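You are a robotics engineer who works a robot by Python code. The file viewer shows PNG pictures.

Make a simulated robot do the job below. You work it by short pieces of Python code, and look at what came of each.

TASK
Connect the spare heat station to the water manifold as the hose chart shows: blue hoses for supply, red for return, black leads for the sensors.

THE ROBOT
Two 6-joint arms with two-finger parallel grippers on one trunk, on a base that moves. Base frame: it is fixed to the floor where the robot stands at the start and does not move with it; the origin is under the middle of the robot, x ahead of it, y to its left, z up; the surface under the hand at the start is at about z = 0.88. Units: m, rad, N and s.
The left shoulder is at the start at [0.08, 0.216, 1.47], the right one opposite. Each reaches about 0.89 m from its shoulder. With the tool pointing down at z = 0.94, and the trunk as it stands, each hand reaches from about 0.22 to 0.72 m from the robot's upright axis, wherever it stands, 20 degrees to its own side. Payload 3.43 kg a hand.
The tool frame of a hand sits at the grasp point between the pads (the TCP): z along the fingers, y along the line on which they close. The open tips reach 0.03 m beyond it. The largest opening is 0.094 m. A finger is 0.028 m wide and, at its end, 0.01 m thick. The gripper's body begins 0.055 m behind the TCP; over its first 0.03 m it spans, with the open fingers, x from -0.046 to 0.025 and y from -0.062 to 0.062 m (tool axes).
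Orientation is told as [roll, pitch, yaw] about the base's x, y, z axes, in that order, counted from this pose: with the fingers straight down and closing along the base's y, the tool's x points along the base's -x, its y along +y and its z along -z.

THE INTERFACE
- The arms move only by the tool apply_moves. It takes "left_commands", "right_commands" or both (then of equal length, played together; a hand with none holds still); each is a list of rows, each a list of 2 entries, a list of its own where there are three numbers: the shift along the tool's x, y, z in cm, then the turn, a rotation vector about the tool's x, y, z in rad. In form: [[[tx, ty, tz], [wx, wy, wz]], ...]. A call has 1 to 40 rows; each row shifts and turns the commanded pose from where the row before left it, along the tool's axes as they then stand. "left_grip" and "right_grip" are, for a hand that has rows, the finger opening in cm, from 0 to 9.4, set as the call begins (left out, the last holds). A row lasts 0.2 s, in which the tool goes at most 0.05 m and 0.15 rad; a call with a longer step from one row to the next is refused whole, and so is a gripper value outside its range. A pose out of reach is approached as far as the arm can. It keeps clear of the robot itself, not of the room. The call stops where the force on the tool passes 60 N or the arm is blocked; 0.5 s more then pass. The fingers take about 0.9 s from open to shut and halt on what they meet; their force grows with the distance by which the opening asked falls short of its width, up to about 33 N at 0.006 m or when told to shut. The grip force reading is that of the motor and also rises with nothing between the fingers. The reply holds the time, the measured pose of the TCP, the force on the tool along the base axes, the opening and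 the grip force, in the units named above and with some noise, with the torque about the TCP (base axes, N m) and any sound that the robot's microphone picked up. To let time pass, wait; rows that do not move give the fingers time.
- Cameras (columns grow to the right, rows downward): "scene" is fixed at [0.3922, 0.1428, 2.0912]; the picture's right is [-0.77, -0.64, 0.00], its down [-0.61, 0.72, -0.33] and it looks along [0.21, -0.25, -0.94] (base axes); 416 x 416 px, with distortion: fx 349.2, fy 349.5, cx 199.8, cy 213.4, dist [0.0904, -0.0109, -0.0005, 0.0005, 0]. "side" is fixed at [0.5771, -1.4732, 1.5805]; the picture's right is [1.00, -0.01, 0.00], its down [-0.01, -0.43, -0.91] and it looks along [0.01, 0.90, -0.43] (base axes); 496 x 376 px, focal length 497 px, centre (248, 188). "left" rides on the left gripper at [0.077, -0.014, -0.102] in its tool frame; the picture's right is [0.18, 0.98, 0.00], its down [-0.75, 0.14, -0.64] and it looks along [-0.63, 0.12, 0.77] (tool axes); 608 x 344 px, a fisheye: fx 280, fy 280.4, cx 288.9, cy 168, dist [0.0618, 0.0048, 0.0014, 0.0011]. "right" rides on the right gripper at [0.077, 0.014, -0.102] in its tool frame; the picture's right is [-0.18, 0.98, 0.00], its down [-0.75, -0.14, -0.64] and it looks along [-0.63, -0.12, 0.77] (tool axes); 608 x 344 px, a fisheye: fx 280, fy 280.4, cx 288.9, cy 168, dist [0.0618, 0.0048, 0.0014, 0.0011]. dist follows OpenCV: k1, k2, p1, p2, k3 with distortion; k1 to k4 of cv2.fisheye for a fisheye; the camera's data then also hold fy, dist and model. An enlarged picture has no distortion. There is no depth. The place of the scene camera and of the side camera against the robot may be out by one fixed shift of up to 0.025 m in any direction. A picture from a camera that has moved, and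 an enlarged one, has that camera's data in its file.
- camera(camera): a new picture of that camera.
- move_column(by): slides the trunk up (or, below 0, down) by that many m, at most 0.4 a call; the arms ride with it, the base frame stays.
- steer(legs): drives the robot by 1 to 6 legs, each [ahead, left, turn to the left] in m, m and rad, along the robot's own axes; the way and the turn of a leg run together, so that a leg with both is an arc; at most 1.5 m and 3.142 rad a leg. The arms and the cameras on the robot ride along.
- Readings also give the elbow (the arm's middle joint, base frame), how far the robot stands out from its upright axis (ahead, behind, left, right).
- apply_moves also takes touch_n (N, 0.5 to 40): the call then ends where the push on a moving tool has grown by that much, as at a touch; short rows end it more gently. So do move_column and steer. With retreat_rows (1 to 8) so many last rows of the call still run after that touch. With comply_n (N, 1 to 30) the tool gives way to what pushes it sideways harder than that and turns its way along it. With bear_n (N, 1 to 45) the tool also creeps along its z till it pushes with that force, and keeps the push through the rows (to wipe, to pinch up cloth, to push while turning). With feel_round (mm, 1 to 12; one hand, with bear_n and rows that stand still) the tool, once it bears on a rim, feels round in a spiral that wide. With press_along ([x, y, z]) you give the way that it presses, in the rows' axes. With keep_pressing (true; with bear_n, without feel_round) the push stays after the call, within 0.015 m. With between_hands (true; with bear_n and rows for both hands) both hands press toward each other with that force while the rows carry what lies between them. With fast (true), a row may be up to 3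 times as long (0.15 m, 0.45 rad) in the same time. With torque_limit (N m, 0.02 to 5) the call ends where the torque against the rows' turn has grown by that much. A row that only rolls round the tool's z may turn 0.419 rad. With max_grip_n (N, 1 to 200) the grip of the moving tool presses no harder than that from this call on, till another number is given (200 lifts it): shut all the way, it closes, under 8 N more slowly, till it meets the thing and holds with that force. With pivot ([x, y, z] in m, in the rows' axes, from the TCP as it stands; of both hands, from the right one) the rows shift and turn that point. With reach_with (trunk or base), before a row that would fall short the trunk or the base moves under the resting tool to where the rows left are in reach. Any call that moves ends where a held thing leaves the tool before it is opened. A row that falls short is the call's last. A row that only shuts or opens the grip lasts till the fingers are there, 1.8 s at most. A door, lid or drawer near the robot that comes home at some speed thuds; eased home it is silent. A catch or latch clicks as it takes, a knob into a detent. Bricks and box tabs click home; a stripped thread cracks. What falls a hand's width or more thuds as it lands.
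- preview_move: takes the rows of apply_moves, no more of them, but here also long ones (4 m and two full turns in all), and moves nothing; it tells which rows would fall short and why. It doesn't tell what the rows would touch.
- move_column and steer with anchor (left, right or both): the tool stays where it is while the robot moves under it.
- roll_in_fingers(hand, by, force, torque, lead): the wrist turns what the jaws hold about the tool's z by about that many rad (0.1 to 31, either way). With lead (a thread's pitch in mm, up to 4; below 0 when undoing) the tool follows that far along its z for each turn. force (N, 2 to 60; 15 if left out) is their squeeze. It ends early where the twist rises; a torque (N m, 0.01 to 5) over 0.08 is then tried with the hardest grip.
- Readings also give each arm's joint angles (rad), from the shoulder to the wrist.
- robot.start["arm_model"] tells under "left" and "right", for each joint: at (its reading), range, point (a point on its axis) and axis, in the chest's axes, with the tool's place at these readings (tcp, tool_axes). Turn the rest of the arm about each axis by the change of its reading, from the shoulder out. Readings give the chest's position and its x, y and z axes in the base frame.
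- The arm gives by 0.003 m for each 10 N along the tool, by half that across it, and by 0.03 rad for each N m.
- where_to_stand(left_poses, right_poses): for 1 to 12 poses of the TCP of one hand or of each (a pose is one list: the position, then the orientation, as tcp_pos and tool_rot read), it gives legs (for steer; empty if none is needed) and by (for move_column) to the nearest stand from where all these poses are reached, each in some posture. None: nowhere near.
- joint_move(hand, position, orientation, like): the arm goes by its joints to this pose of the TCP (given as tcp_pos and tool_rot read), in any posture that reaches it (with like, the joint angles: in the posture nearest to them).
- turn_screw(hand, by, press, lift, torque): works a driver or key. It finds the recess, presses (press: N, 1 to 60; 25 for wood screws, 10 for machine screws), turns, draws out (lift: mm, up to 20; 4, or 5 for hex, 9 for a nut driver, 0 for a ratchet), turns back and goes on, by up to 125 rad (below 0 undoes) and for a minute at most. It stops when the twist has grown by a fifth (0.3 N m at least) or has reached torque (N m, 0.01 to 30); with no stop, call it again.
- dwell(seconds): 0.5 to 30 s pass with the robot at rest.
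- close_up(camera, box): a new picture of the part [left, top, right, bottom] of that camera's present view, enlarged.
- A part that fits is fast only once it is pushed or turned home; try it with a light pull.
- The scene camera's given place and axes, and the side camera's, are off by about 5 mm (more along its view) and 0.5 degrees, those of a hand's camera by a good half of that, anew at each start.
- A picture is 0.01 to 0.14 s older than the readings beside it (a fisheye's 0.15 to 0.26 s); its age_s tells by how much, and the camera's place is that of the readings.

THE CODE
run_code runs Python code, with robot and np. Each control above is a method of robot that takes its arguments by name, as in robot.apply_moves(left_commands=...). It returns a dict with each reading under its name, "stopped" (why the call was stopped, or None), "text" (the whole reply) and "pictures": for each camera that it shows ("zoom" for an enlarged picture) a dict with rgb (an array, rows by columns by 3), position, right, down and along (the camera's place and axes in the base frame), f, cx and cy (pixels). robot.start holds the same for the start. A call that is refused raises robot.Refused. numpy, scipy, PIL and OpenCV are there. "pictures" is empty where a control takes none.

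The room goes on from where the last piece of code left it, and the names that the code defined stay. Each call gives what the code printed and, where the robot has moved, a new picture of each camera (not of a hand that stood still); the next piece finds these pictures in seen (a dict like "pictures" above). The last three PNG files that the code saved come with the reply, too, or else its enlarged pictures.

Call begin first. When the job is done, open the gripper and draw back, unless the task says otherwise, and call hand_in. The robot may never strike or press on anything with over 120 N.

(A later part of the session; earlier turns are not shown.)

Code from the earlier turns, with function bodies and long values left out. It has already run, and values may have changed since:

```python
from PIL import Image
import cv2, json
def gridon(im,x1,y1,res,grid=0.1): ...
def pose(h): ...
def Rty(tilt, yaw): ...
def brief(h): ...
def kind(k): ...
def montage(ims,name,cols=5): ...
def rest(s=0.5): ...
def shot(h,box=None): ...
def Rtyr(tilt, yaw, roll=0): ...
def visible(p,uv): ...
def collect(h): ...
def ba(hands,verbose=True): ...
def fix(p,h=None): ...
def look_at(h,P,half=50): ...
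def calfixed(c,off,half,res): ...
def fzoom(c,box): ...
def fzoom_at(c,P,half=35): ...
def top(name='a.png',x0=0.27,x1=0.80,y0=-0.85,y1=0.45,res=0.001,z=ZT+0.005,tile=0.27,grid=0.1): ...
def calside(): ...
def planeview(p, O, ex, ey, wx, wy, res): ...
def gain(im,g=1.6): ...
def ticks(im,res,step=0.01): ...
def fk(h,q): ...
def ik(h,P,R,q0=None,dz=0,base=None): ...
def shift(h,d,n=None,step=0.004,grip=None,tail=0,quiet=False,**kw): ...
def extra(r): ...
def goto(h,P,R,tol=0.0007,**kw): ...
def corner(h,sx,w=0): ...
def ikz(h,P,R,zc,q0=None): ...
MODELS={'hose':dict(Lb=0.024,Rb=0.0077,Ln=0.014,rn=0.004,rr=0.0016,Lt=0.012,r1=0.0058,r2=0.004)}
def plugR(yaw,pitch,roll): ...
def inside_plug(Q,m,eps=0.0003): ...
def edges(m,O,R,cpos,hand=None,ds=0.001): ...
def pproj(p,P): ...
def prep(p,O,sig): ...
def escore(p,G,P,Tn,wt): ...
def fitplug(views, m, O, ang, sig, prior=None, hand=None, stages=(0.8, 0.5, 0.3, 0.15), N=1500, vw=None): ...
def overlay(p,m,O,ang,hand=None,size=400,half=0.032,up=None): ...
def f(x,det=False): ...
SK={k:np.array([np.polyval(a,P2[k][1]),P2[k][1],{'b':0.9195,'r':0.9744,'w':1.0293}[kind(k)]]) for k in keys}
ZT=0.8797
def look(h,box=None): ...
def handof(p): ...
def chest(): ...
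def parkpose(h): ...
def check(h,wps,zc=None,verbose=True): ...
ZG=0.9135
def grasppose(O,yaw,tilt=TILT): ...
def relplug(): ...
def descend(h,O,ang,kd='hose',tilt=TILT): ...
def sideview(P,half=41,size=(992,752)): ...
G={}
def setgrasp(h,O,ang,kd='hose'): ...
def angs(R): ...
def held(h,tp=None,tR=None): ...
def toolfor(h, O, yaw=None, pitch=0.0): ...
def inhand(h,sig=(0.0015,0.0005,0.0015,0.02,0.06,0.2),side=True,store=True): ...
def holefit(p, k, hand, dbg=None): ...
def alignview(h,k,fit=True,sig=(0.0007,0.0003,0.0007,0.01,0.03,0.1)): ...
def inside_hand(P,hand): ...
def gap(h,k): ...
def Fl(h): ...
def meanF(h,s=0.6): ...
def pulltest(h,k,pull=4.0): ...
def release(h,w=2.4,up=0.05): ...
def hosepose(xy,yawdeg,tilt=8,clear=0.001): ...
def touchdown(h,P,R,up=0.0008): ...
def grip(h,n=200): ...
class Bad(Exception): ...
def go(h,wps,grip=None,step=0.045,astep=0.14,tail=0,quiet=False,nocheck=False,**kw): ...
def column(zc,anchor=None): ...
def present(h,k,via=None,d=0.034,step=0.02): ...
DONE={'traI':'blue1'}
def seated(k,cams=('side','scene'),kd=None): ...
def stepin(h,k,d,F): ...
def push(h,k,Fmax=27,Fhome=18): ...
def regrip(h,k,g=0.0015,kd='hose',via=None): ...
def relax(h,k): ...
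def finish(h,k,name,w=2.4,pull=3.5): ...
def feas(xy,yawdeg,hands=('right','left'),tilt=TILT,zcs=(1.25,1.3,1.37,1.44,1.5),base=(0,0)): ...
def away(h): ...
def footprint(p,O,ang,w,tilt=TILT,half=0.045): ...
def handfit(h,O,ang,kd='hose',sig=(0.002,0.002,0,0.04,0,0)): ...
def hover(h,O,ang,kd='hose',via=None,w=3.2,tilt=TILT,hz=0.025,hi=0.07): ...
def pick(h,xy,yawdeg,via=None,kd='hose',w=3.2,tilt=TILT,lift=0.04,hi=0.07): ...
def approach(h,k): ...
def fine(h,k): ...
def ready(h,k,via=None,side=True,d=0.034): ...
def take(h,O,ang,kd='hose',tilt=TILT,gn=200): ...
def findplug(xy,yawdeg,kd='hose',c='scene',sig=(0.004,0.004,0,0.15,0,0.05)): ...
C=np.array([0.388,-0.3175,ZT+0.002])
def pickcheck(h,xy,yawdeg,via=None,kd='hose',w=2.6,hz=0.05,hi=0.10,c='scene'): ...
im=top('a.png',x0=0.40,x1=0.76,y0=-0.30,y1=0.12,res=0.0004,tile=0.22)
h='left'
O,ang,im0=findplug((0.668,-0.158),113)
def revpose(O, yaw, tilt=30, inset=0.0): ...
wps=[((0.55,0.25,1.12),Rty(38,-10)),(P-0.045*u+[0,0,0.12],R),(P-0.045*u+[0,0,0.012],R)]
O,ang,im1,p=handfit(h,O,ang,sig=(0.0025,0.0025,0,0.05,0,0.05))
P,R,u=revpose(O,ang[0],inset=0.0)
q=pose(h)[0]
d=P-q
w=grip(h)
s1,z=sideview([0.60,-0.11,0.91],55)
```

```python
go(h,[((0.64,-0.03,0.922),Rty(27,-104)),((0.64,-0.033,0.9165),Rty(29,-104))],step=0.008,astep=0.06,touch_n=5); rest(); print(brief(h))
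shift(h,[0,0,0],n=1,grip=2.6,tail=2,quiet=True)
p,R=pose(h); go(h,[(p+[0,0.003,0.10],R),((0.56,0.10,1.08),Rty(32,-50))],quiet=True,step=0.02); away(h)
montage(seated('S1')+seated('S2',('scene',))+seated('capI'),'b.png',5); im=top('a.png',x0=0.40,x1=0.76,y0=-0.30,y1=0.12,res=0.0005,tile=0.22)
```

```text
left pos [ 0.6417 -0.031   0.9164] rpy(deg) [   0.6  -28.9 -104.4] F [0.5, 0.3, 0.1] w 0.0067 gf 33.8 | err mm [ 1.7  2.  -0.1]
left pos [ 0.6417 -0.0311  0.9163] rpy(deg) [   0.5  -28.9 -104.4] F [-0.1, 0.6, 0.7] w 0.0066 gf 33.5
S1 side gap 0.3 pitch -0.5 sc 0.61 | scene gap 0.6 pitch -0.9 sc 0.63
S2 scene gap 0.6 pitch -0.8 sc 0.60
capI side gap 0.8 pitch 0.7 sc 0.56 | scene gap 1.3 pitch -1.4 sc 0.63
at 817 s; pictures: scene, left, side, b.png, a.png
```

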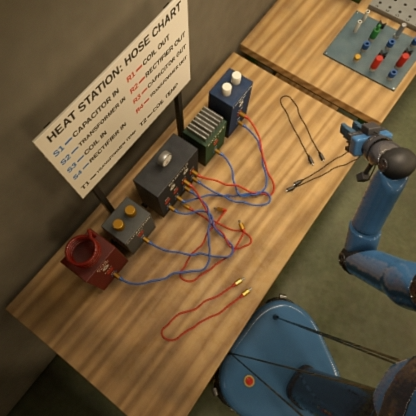

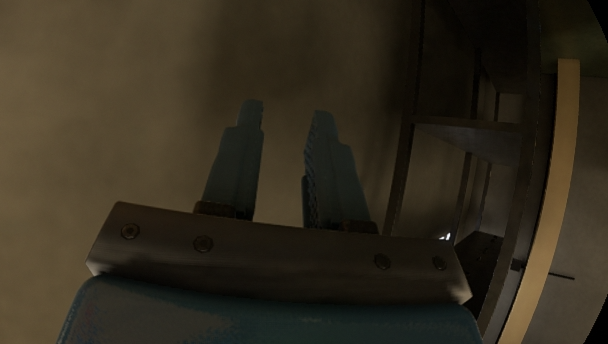

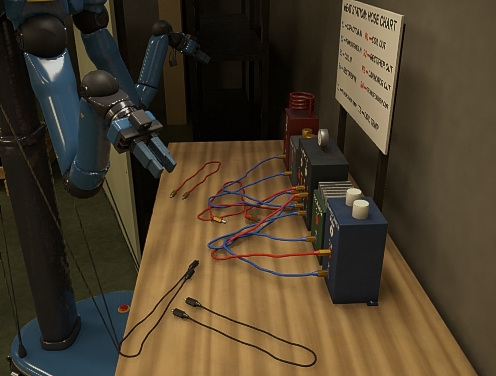

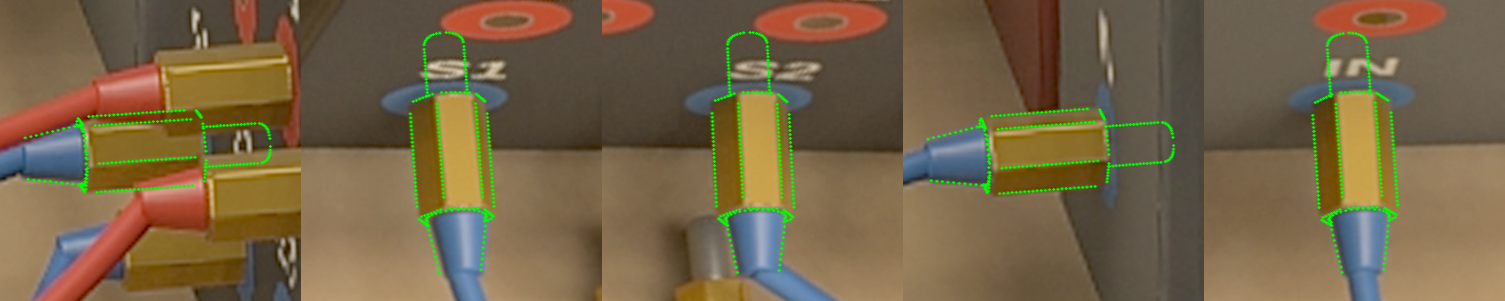

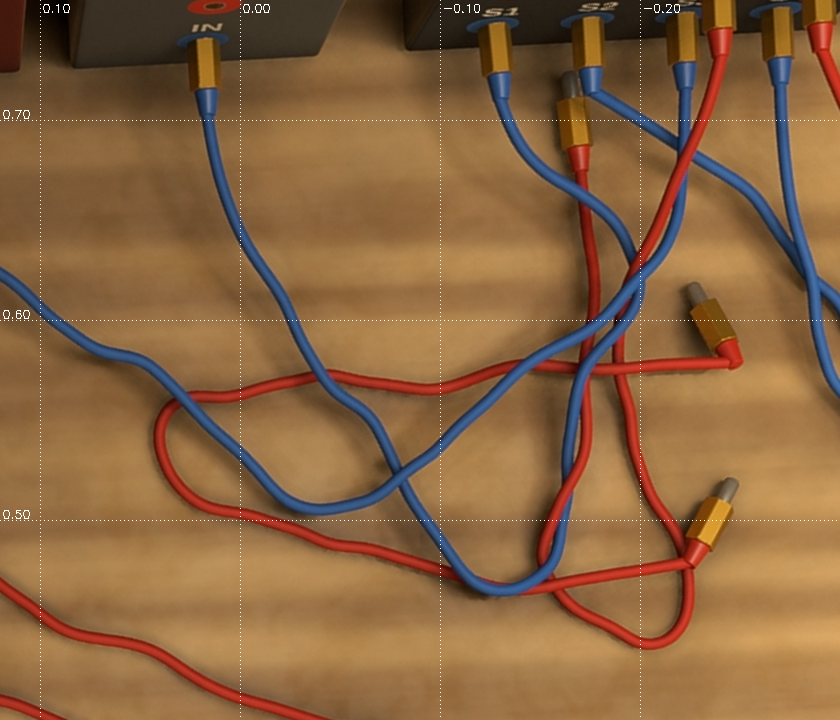

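```python
h='left'
go(h,[((0.50,0.20,1.12),Rty(38,-20)),((0.56,-0.10,1.03),Rty(28,-80))],quiet=True); rest()
def upright(p,C,half,size=900):
    d=np.array(C)-p['position']; d/=np.linalg.norm(d); ex=np.cross(d,[0,0,1.]); ex/=np.linalg.norm(ex); ey=np.cross(ex,d)
    return gain(planeview(p,np.array(C),ex,ey,half,half*0.7,2*half/size),1.4)
C=[0.575,-0.175,0.895]; z=look_at(h,C,165); Image.fromarray(upright(z,C,0.15,1200)).save('a.png')
z=fzoom_at('scene',[0.56,-0.175,0.9],35); Image.fromarray(upright(z,[0.56,-0.175,0.9],0.12)).save('b.png')
s1,z=sideview([0.57,-0.17,0.90],41); Image.fromarray(s1).save('c.png')
```

```text
check left err 0.000 margin (np.float64(0.03), 3) elbow z 1.05 end q [-0.45  0.53  0.    1.52  0.4  -1.74 -0.82]
Traceback (most recent call last):
  File "code76", line 3, in <module>
    go(h,[((0.50,0.20,1.12),Rty(38,-20)),((0.56,-0.10,1.03),Rty(28,-80))],quiet=True); rest()
    ~~^^^^^^^^^^^^^^^^^^^^^^^^^^^^^^^^^^^^^^^^^^^^^^^^^^^^^^^^^^^^^^^^^^^^^^^^^^^^^^^
  File "code32", line 5, in go
    check(h,wps); raise Bad('path fails check')
                  ^^^^^^^^^^^^^^^^^^^^^^^^^^^^^
Bad: path fails check
at 817 s; pictures: none, as the robot has not moved
```

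```python
go(h,[((0.55,0.25,1.11),Rty(36,-15)),((0.56,-0.10,1.03),Rty(28,-80))],quiet=True); rest()
def upright(p,C,half,size=900):
    d=np.array(C)-p['position']; d/=np.linalg.norm(d); ex=np.cross(d,[0,0,1.]); ex/=np.linalg.norm(ex); ey=np.cross(ex,d)
    return gain(planeview(p,np.array(C),ex,ey,half,half*0.7,2*half/size),1.4)
go(h,[((0.57,-0.13,1.0),Rty(12,-85))],grip=9.0,quiet=True); rest()
C=[0.575,-0.175,0.895]; z=look_at(h,C,165); Image.fromarray(upright(z,C,0.15,1200)).save('a.png')
s1,z=sideview([0.57,-0.17,0.90],41); Image.fromarray(s1).save('c.png')
```

```text
at 823 s; pictures: scene, left, side, a.png, c.png
```

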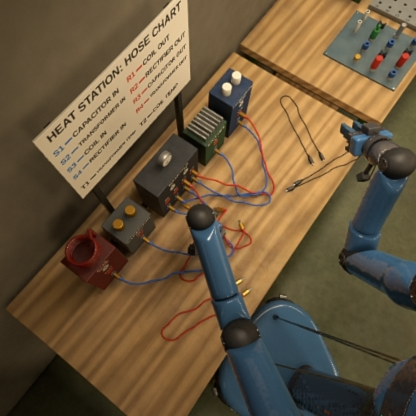

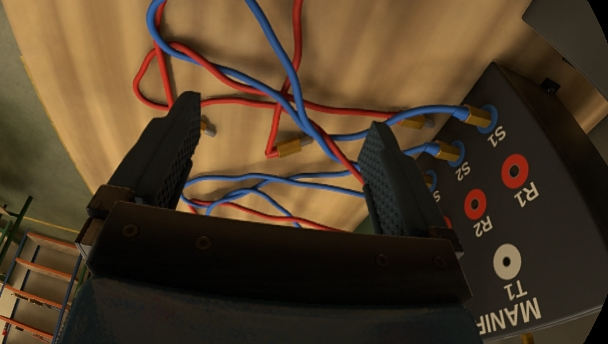

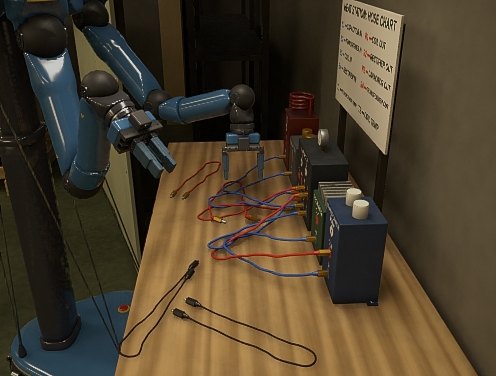

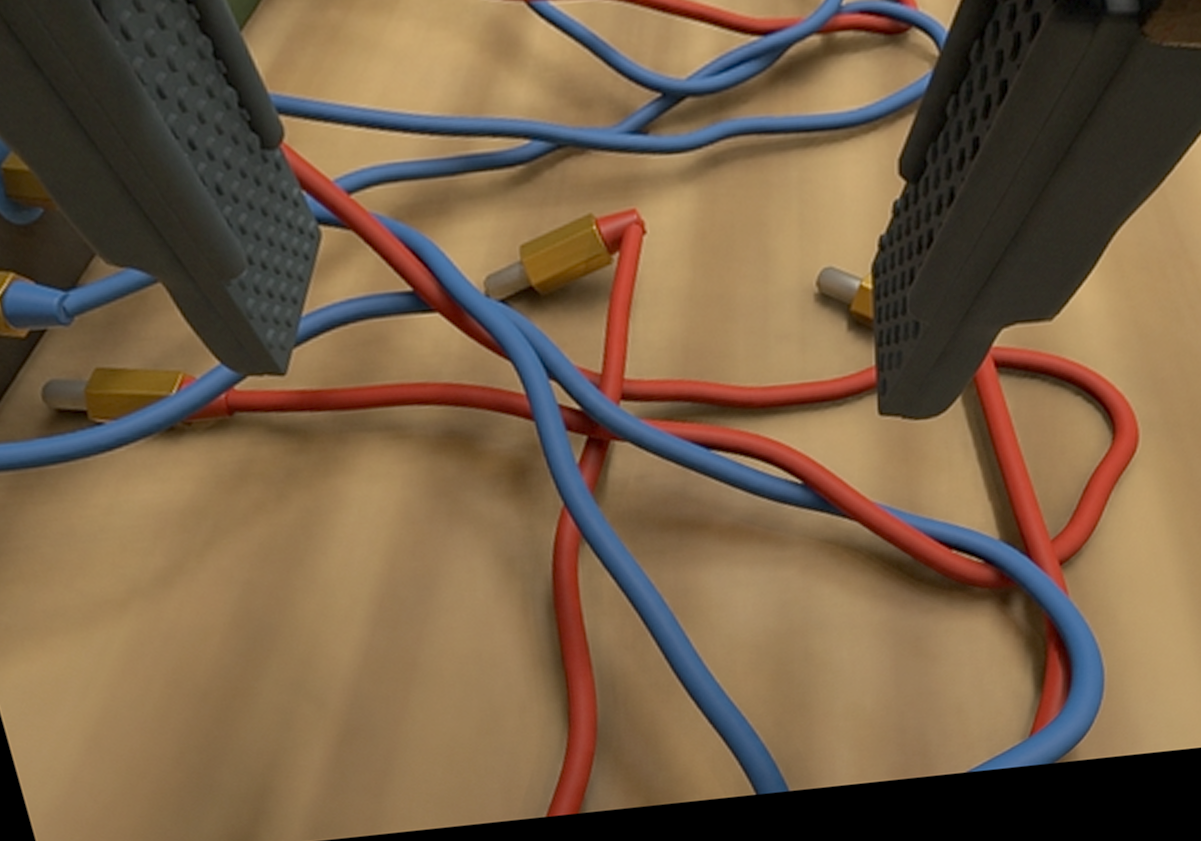

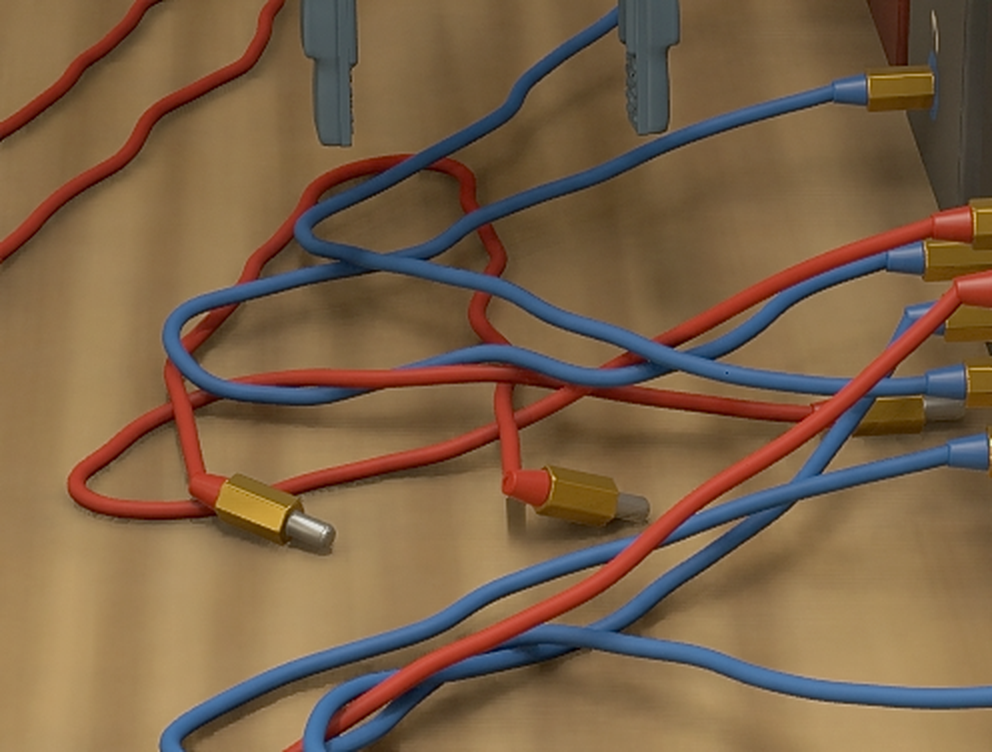

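```python
go('left',[((0.57,-0.10,1.06),Rty(28,-70)),((0.58,0.22,1.11),Rty(36,-10))],grip=3.2,quiet=True); away('left')
h='right'; column(1.505)
def hosegrab(h,xy,yawdeg,via=None,w=1.8,tilt=6,gn=15,z=0.003):
    P,R=hosepose(xy,yawdeg,tilt=tilt)
    go(h,(via or [])+[(P+[0,0,0.07],R),(P+[0,0,0.035],R)],grip=w,quiet=True,step=0.035); rest()
    u=plugR(np.radians(yawdeg),0,0); C=np.array([xy[0],xy[1],ZT+z]); res=0.0002
    im=gain(planeview(look_at(h,C,90),C,-u[:,1],u[:,0],0.05,0.05,res)); im=ticks(im,res)
    for sg in (-1,1):
        a0,a1=sorted([sg*w/200,sg*(w/200+0.0105)]); cv2.rectangle(im,(int((a0+0.05)/res),int((0.05-0.0134)/res)),(int((a1+0.05)/res),int((0.05+0.0134)/res)),(0,255,255),1)
    return P,R,im
P,R,im=hosegrab(h,(0.445,-0.185),62,via=[((0.46,-0.35,1.12),Rty(30,10))])
montage([im],'a.png')
```

```text
chest 1.5045 None []
at 836 s; pictures: scene, right, left, side, a.png
```

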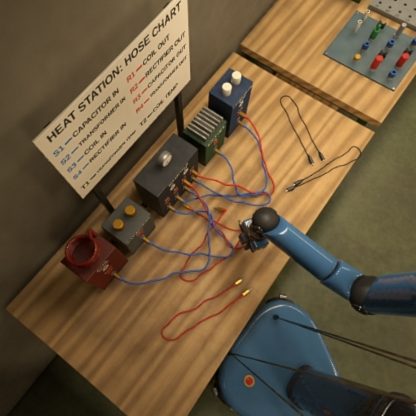

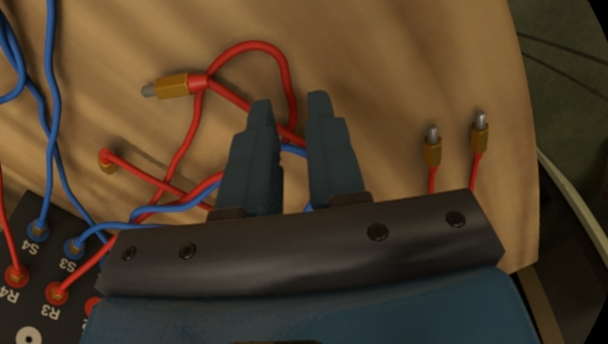

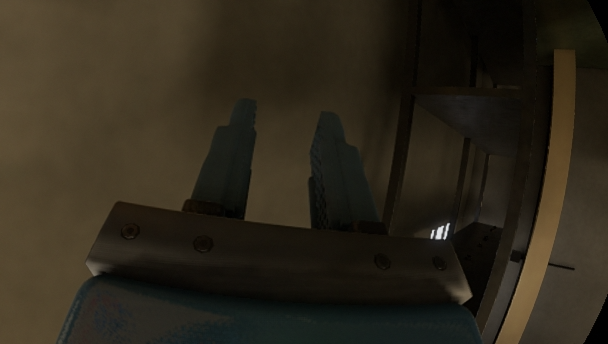

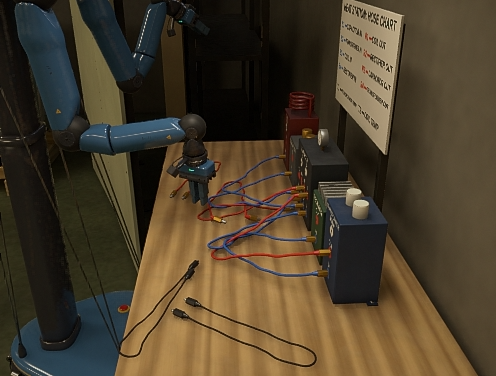

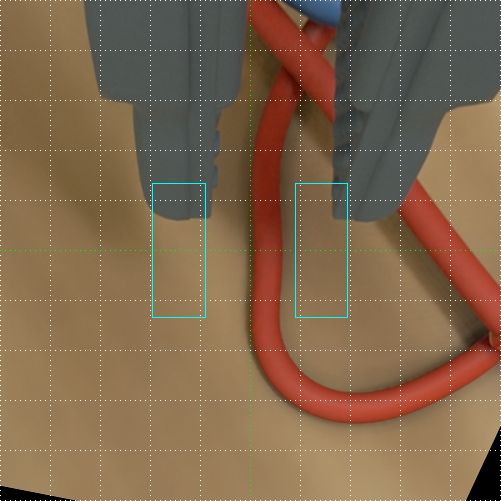

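```python
def trygo(h,wps,**kw):
    try: go(h,wps,**kw); return True
    except Bad as e:
        if 'check' in str(e): raise
        return False
P=P-0.003*plugR(np.radians(62),0,0)[:,1]
touchdown(h,P,R,up=0.0006); w=grip(h,18)
if w<0.003: raise Bad('missed')
trygo(h,[(P+[0,0,0.004],R),((0.385,-0.205,0.917),Rty(8,30))],step=0.005,astep=0.06,touch_n=3); rest(); print(brief(h))
s1,z=sideview([0.55,-0.18,0.90],55); Image.fromarray(s1).save('a.png')
```

```text
touch z-P -1.3 mm
right pos [ 0.4454 -0.1894  0.9125] rpy(deg) [-0.3 -5.8 62.2] F [-0.4, -0.5, 0.5] w 0.0056 gf 16.6
["stopped in row 6 (right hand): the force on the tool changed by as much as was asked; the commanded pose now lies on the row's line, as far along as the tool got"]
right pos [ 0.4338 -0.1932  0.9158] rpy(deg) [-0.4 -6.7 55.2] F [2.4, 1.0, 0.8] w 0.0056 gf 16.6
right pos [ 0.4338 -0.1932  0.9158] rpy(deg) [-0.4 -6.7 55.2] F [1.9, 0.1, 0.5] w 0.0056 gf 17.3
at 846 s; pictures: scene, right, side, a.png
```

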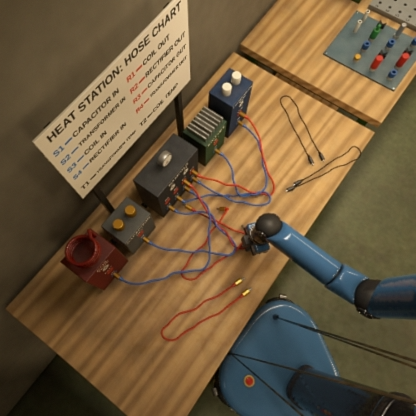

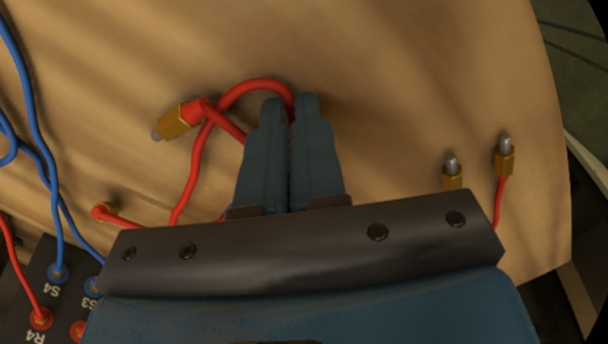

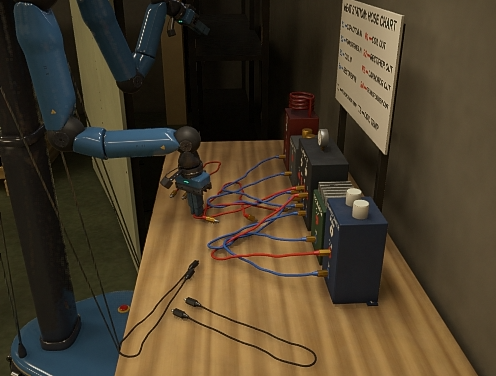

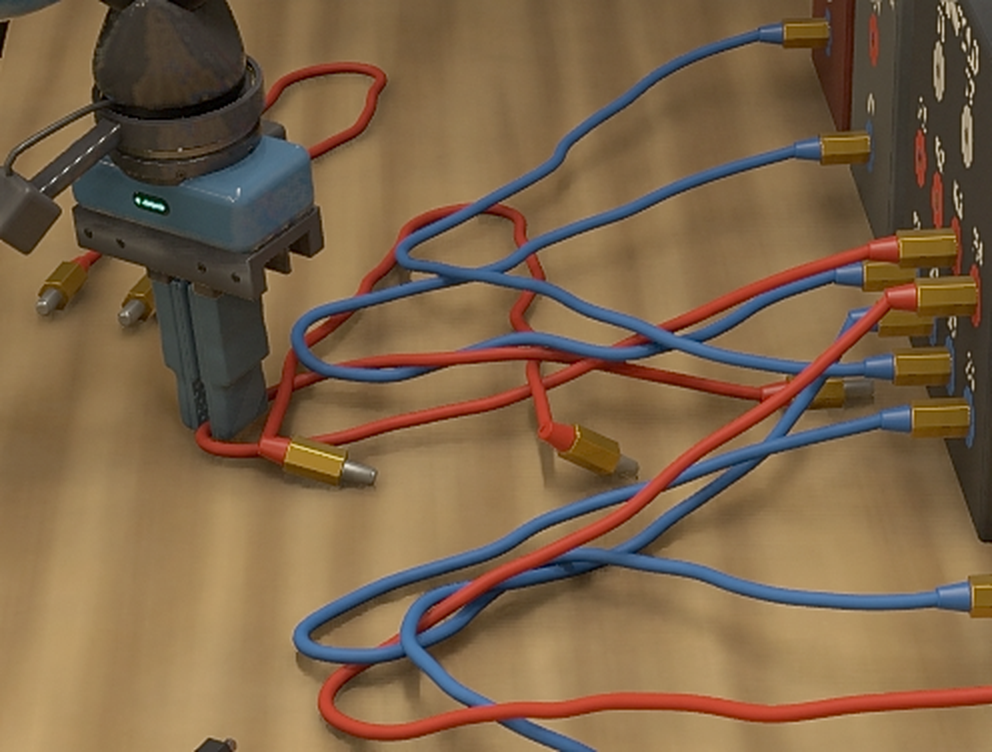

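```python
trygo(h,[((0.445,-0.215,0.918),Rty(8,62)),((0.452,-0.27,0.92),Rty(8,72))],step=0.006,astep=0.06,touch_n=3.5); rest(); print(brief(h))
s1,z=sideview([0.56,-0.18,0.90],55); Image.fromarray(s1).save('a.png')
im=top('b.png',x0=0.40,x1=0.76,y0=-0.34,y1=0.08,res=0.0006,tile=0.22)
```

```text
right pos [ 0.4524 -0.2682  0.9196] rpy(deg) [ 0.1 -8.3 71.8] F [2.8, 3.5, 0.1] w 0.0056 gf 17.1 | err mm [ 0.4  1.8 -0.4]
right pos [ 0.4522 -0.2682  0.9195] rpy(deg) [ 0.1 -8.3 71.8] F [2.0, 2.3, -0.5] w 0.0056 gf 16.8
at 850 s; pictures: scene, right, side, a.png, b.png
```

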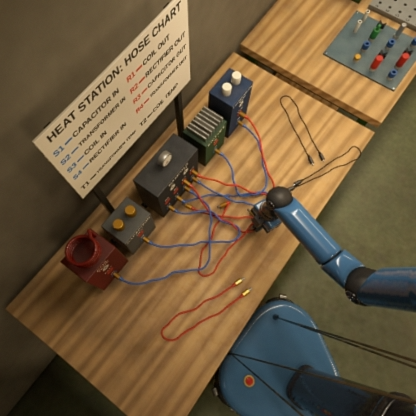

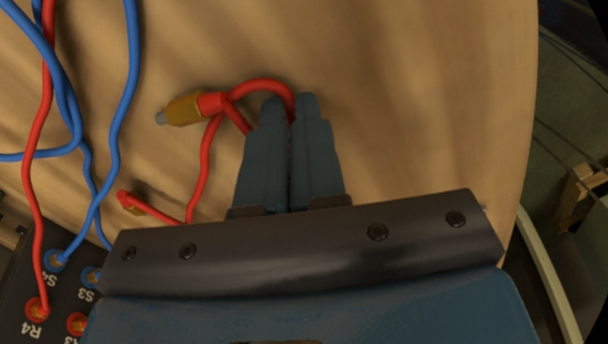

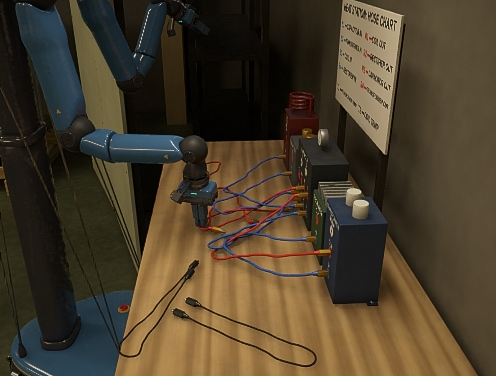

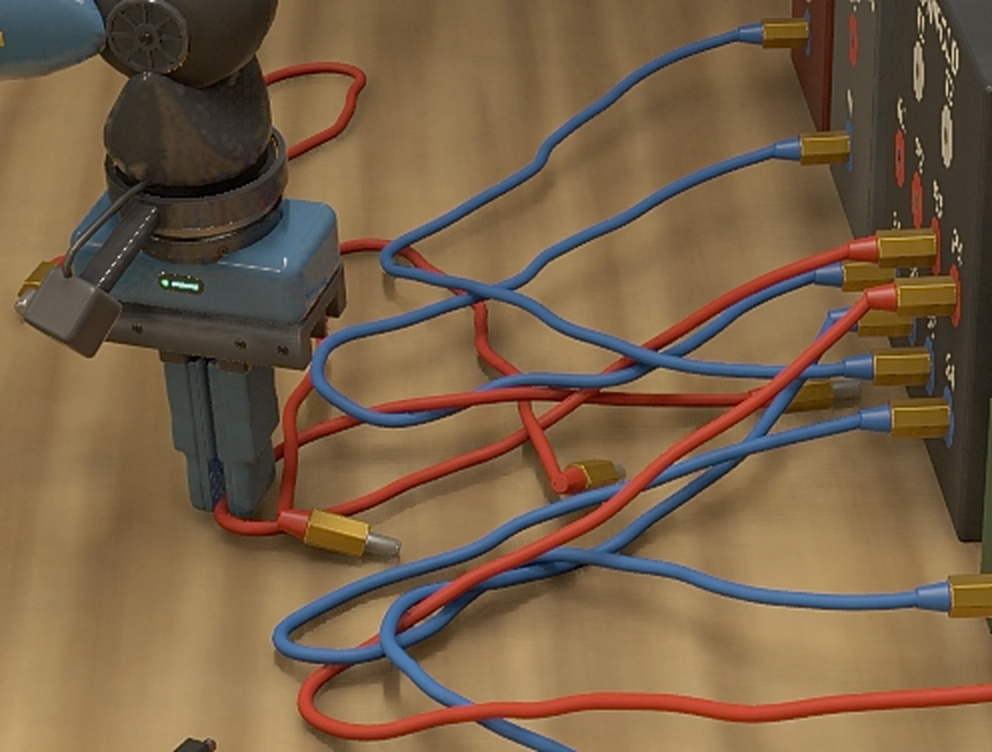

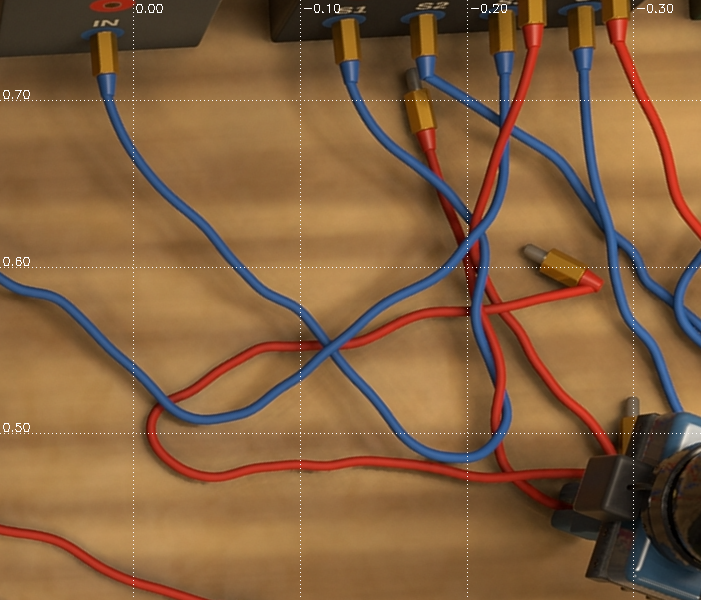

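```python
trygo(h,[((0.445,-0.21,0.918),Rty(6,85)),((0.43,-0.195,0.918),Rty(4,115))],step=0.006,astep=0.06,touch_n=4); rest(); print(brief(h))
trygo(h,[((0.405,-0.195,0.916),Rty(2,135))],step=0.003,astep=0.04,touch_n=2.5); rest(); print(brief(h))
s1,z=sideview([0.56,-0.18,0.90],55); Image.fromarray(s1).save('a.png')
```

```text
right pos [ 0.4314 -0.1966  0.918 ] rpy(deg) [  0.1  -3.6 115.2] F [4.1, -0.2, -0.1] w 0.0057 gf 17.7 | err mm [ 1.4 -1.6  0. ]
right pos [ 0.4313 -0.1963  0.918 ] rpy(deg) [  0.1  -3.6 115.2] F [3.1, -0.4, 0.8] w 0.0057 gf 17.4
["stopped in row 9 (right hand): the force on the tool changed by as much as was asked; the commanded pose now lies on the row's line, as far along as the tool got"]
right pos [ 0.4117 -0.1947  0.9183] rpy(deg) [ -0.3  -2.1 132.4] F [3.4, 0.9, -0.3] w 0.0057 gf 16.9
right pos [ 0.412  -0.1943  0.9181] rpy(deg) [  0.   -2.4 133.1] F [2.3, 0.2, 0.1] w 0.0057 gf 16.9
at 858 s; pictures: scene, right, side, a.png
```

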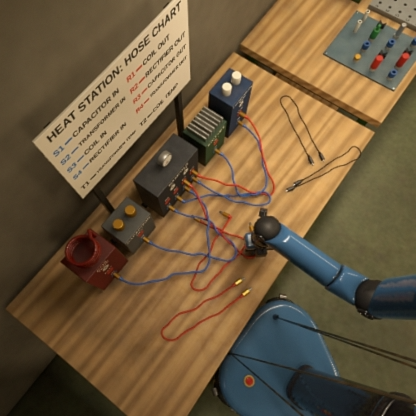

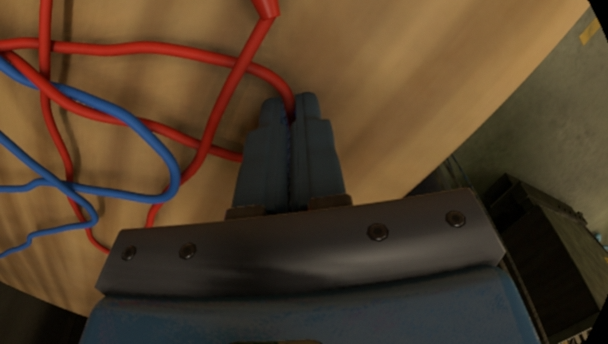

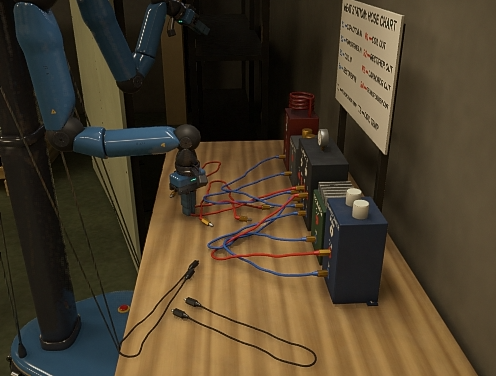

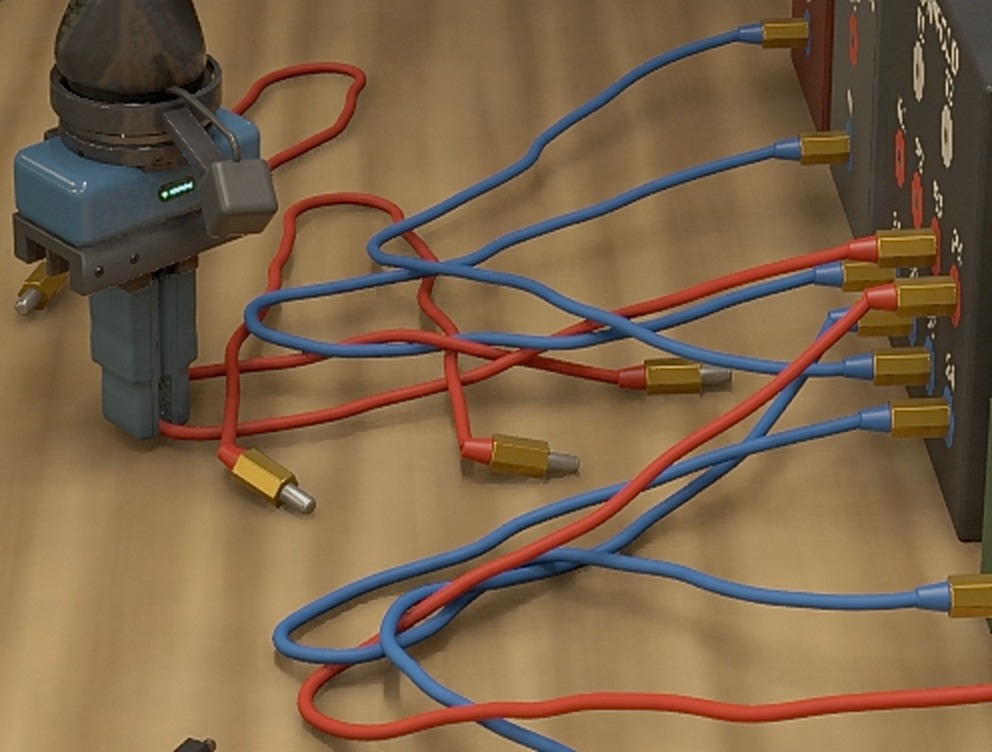

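```python
def letgo(h,w=2.0,up=0.07):
    shift(h,[0,0,0],n=1,grip=w,tail=2,quiet=True,max_grip_n=200); G.pop(h,None)
    p,R=pose(h); go(h,[(p+[0,0,up],R)],quiet=True,step=0.015)
letgo(h)
go(h,[((0.44,-0.30,1.08),Rty(20,60)),((0.45,-0.45,1.18),Rty(40,0)),parkpose(h)],quiet=True); rest()
im=top('a.png',x0=0.36,x1=0.76,y0=-0.32,y1=0.10,res=0.0005,tile=0.22)
s1,z=sideview([0.56,-0.18,0.90],55); Image.fromarray(s1).save('c.png'); _=seated('R3',('scene',))
```

```text
check right err 0.000 margin (np.float64(-0.02), 5) elbow z 9.00 end q [ 0.89  0.26  0.    2.42  0.16 -1.73 -0.09]
Traceback (most recent call last):
  File "code82", line 6, in <module>
    go(h,[((0.44,-0.30,1.08),Rty(20,60)),((0.45,-0.45,1.18),Rty(40,0)),parkpose(h)],quiet=True); rest()
    ~~^^^^^^^^^^^^^^^^^^^^^^^^^^^^^^^^^^^^^^^^^^^^^^^^^^^^^^^^^^^^^^^^^^^^^^^^^^^^^^^^^^^^^^^^^
  File "code32", line 5, in go
    check(h,wps); raise Bad('path fails check')
                  ^^^^^^^^^^^^^^^^^^^^^^^^^^^^^
Bad: path fails check
at 860 s; pictures: scene, right, side
```

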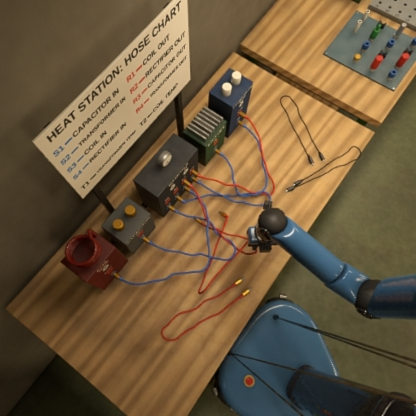

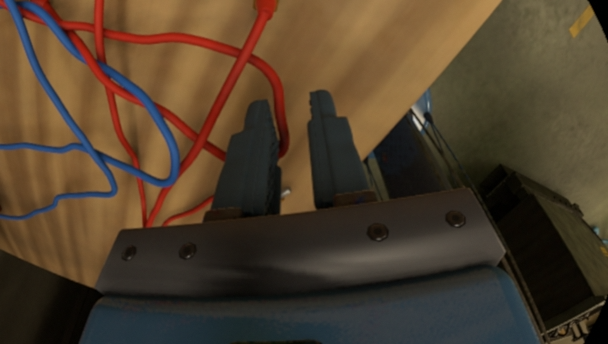

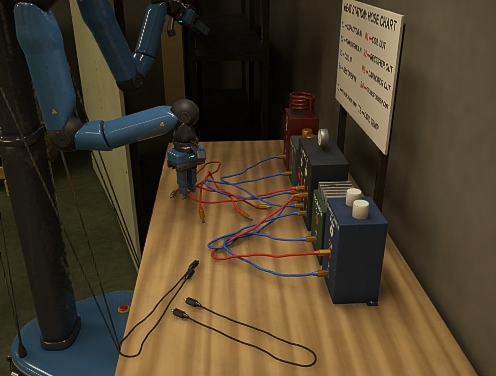

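```python
go(h,[((0.44,-0.30,1.03),Rty(20,50)),((0.47,-0.45,1.15),Rty(40,0)),parkpose(h)],quiet=True); rest()
im=top('a.png',x0=0.36,x1=0.76,y0=-0.32,y1=0.10,res=0.0005,tile=0.22)
s1,z=sideview([0.55,-0.16,0.91],58); Image.fromarray(s1).save('c.png'); _=seated('R3',('scene',))
```

```text
R3 scene gap 0.3 pitch -0.0 sc 0.55
at 866 s; pictures: scene, right, side, a.png, c.png
```

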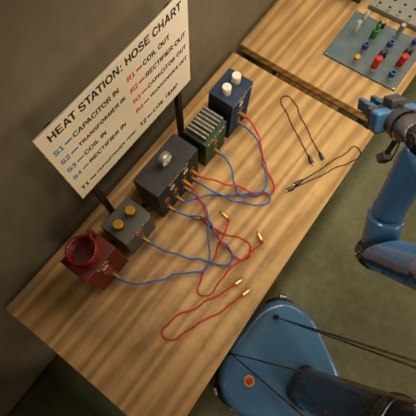

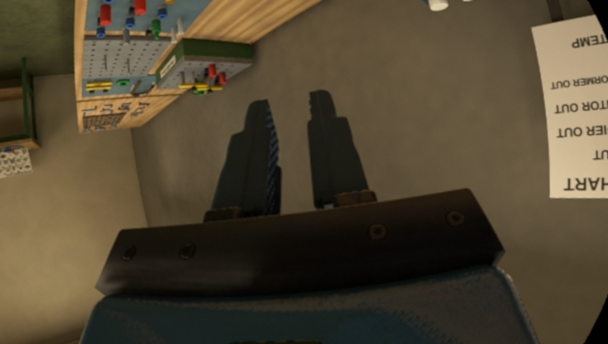

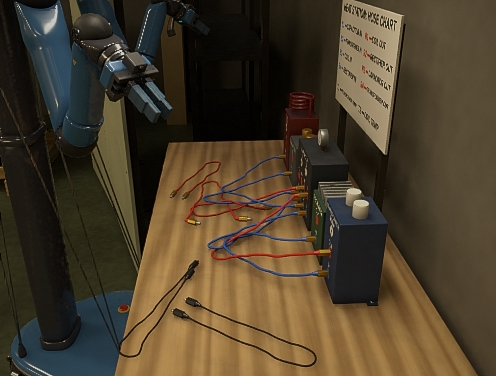

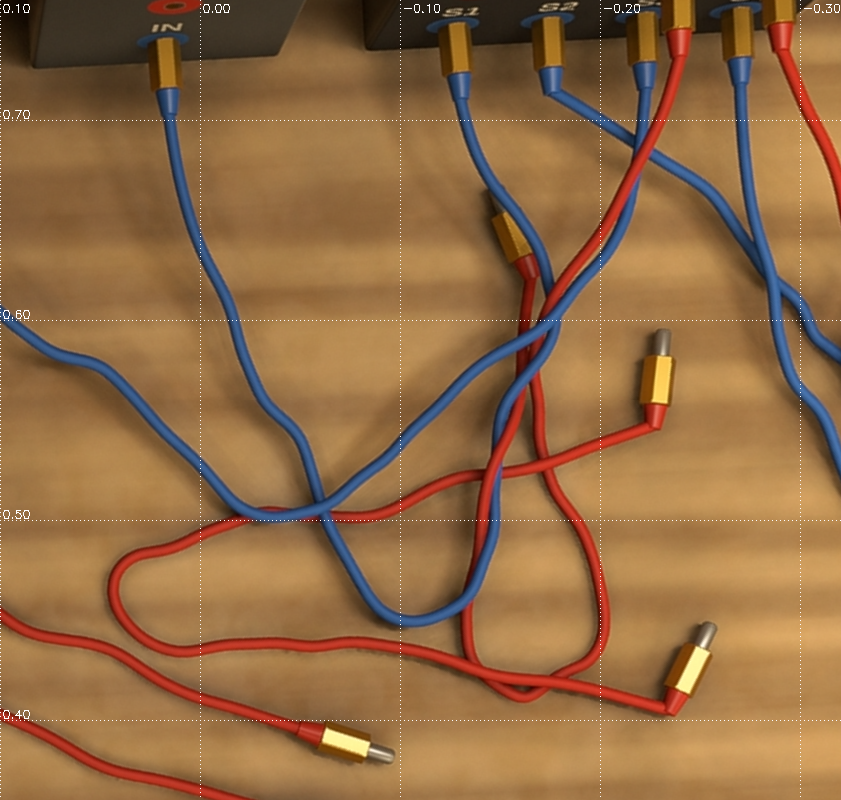

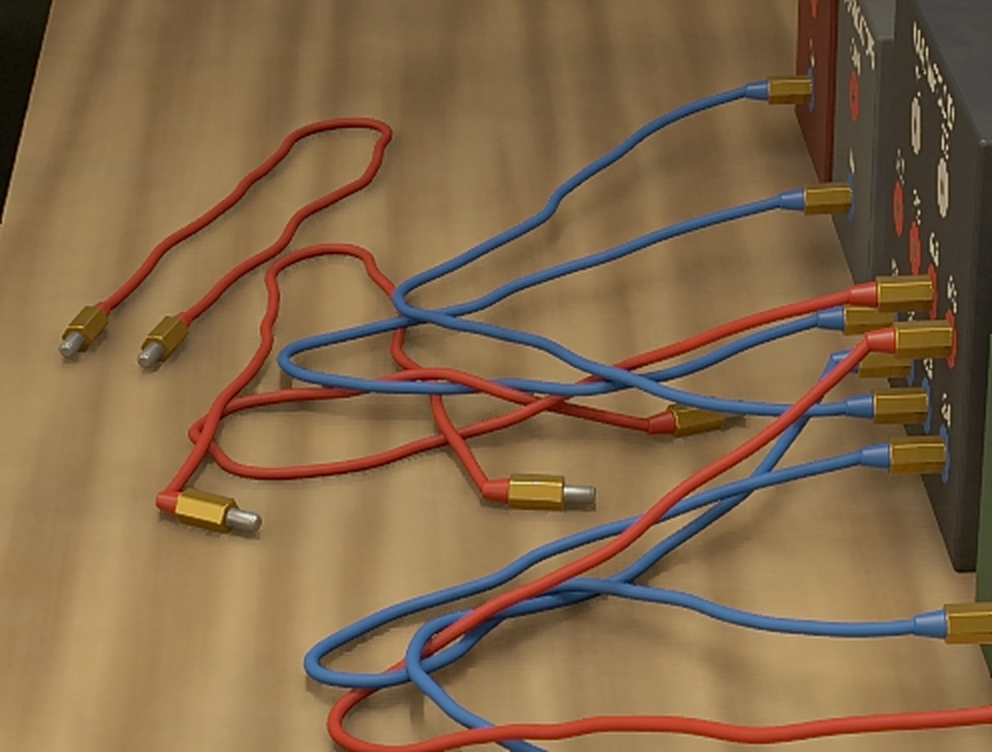

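```python
import inspect
print(MODELS)
print(DONE.keys() if hasattr(DONE,'keys') else DONE)
for k in SK: print(k,np.round(SK[k],4))
rest()
top('t.png',0.28,0.80,-0.85,0.30)
```

```text
{'hose': {'Lb': 0.024, 'Rb': 0.0079, 'Ln': 0.014, 'rn': 0.004, 'rr': 0.002, 'Lt': 0.012, 'r1': 0.006, 'r2': 0.004}}
dict_keys(['traI', 'S2', 'S1', 'capI', 'recI', 'S4', 'S3', 'coiI', 'R4', 'traO', 'R3'])
S1 [ 0.7375 -0.1192  0.9195]
S2 [ 0.7399 -0.165   0.9195]
S3 [ 0.7423 -0.2109  0.9195]
S4 [ 0.7447 -0.2567  0.9195]
R1 [ 0.7375 -0.1192  0.9744]
R2 [ 0.7399 -0.1651  0.9744]
R3 [ 0.7423 -0.2109  0.9744]
T1 [ 0.7393 -0.1533  1.0293]
capI [0.7301 0.0213 0.9195]
capO [0.7301 0.0212 0.9744]
coiI [0.7223 0.1707 0.9195]
coiO [0.7223 0.1706 0.9744]
R4 [ 0.7447 -0.2568  0.9744]
T2 [ 0.7429 -0.223   1.0293]
recI [ 0.752  -0.397   0.9195]
recO [ 0.752  -0.3971  0.9744]
traI [ 0.7599 -0.5462  0.9195]
traO [ 0.7599 -0.5463  0.9744]
traT [ 0.7599 -0.5464  1.0293]
coiT [0.7223 0.1706 1.0293]
at 867 s; pictures: scene, side, t.png
```

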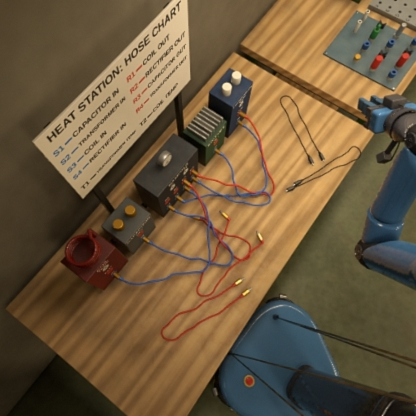

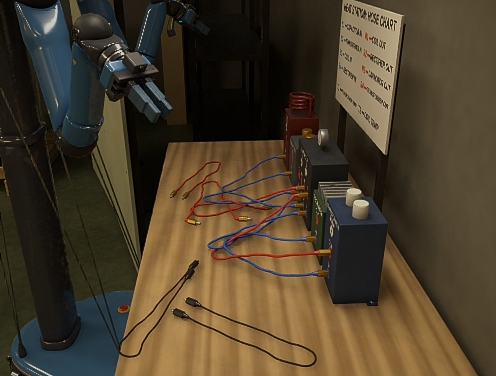

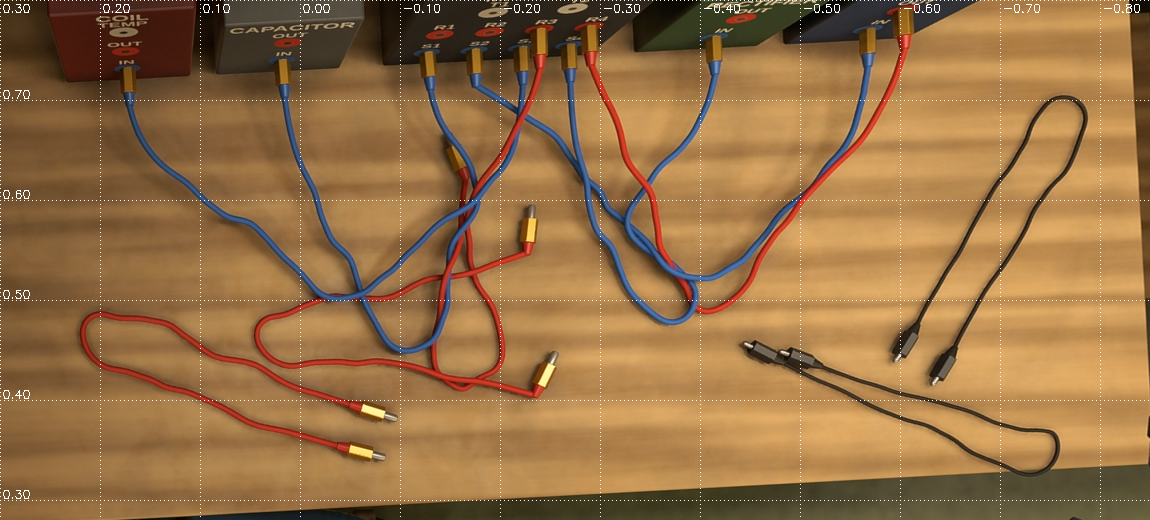

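```python
a=top(None,0.38,0.74,-0.30,0.06,res=0.0004,tile=0.13)
Image.fromarray(gridon(a,0.74,0.06,0.0004,0.05)).save('t.png')
im,z=sideview(np.array([0.58,-0.16,0.91]),55)
Image.fromarray(im).save('s.png')
```

```text
at 867 s; pictures: t.png, s.png
```

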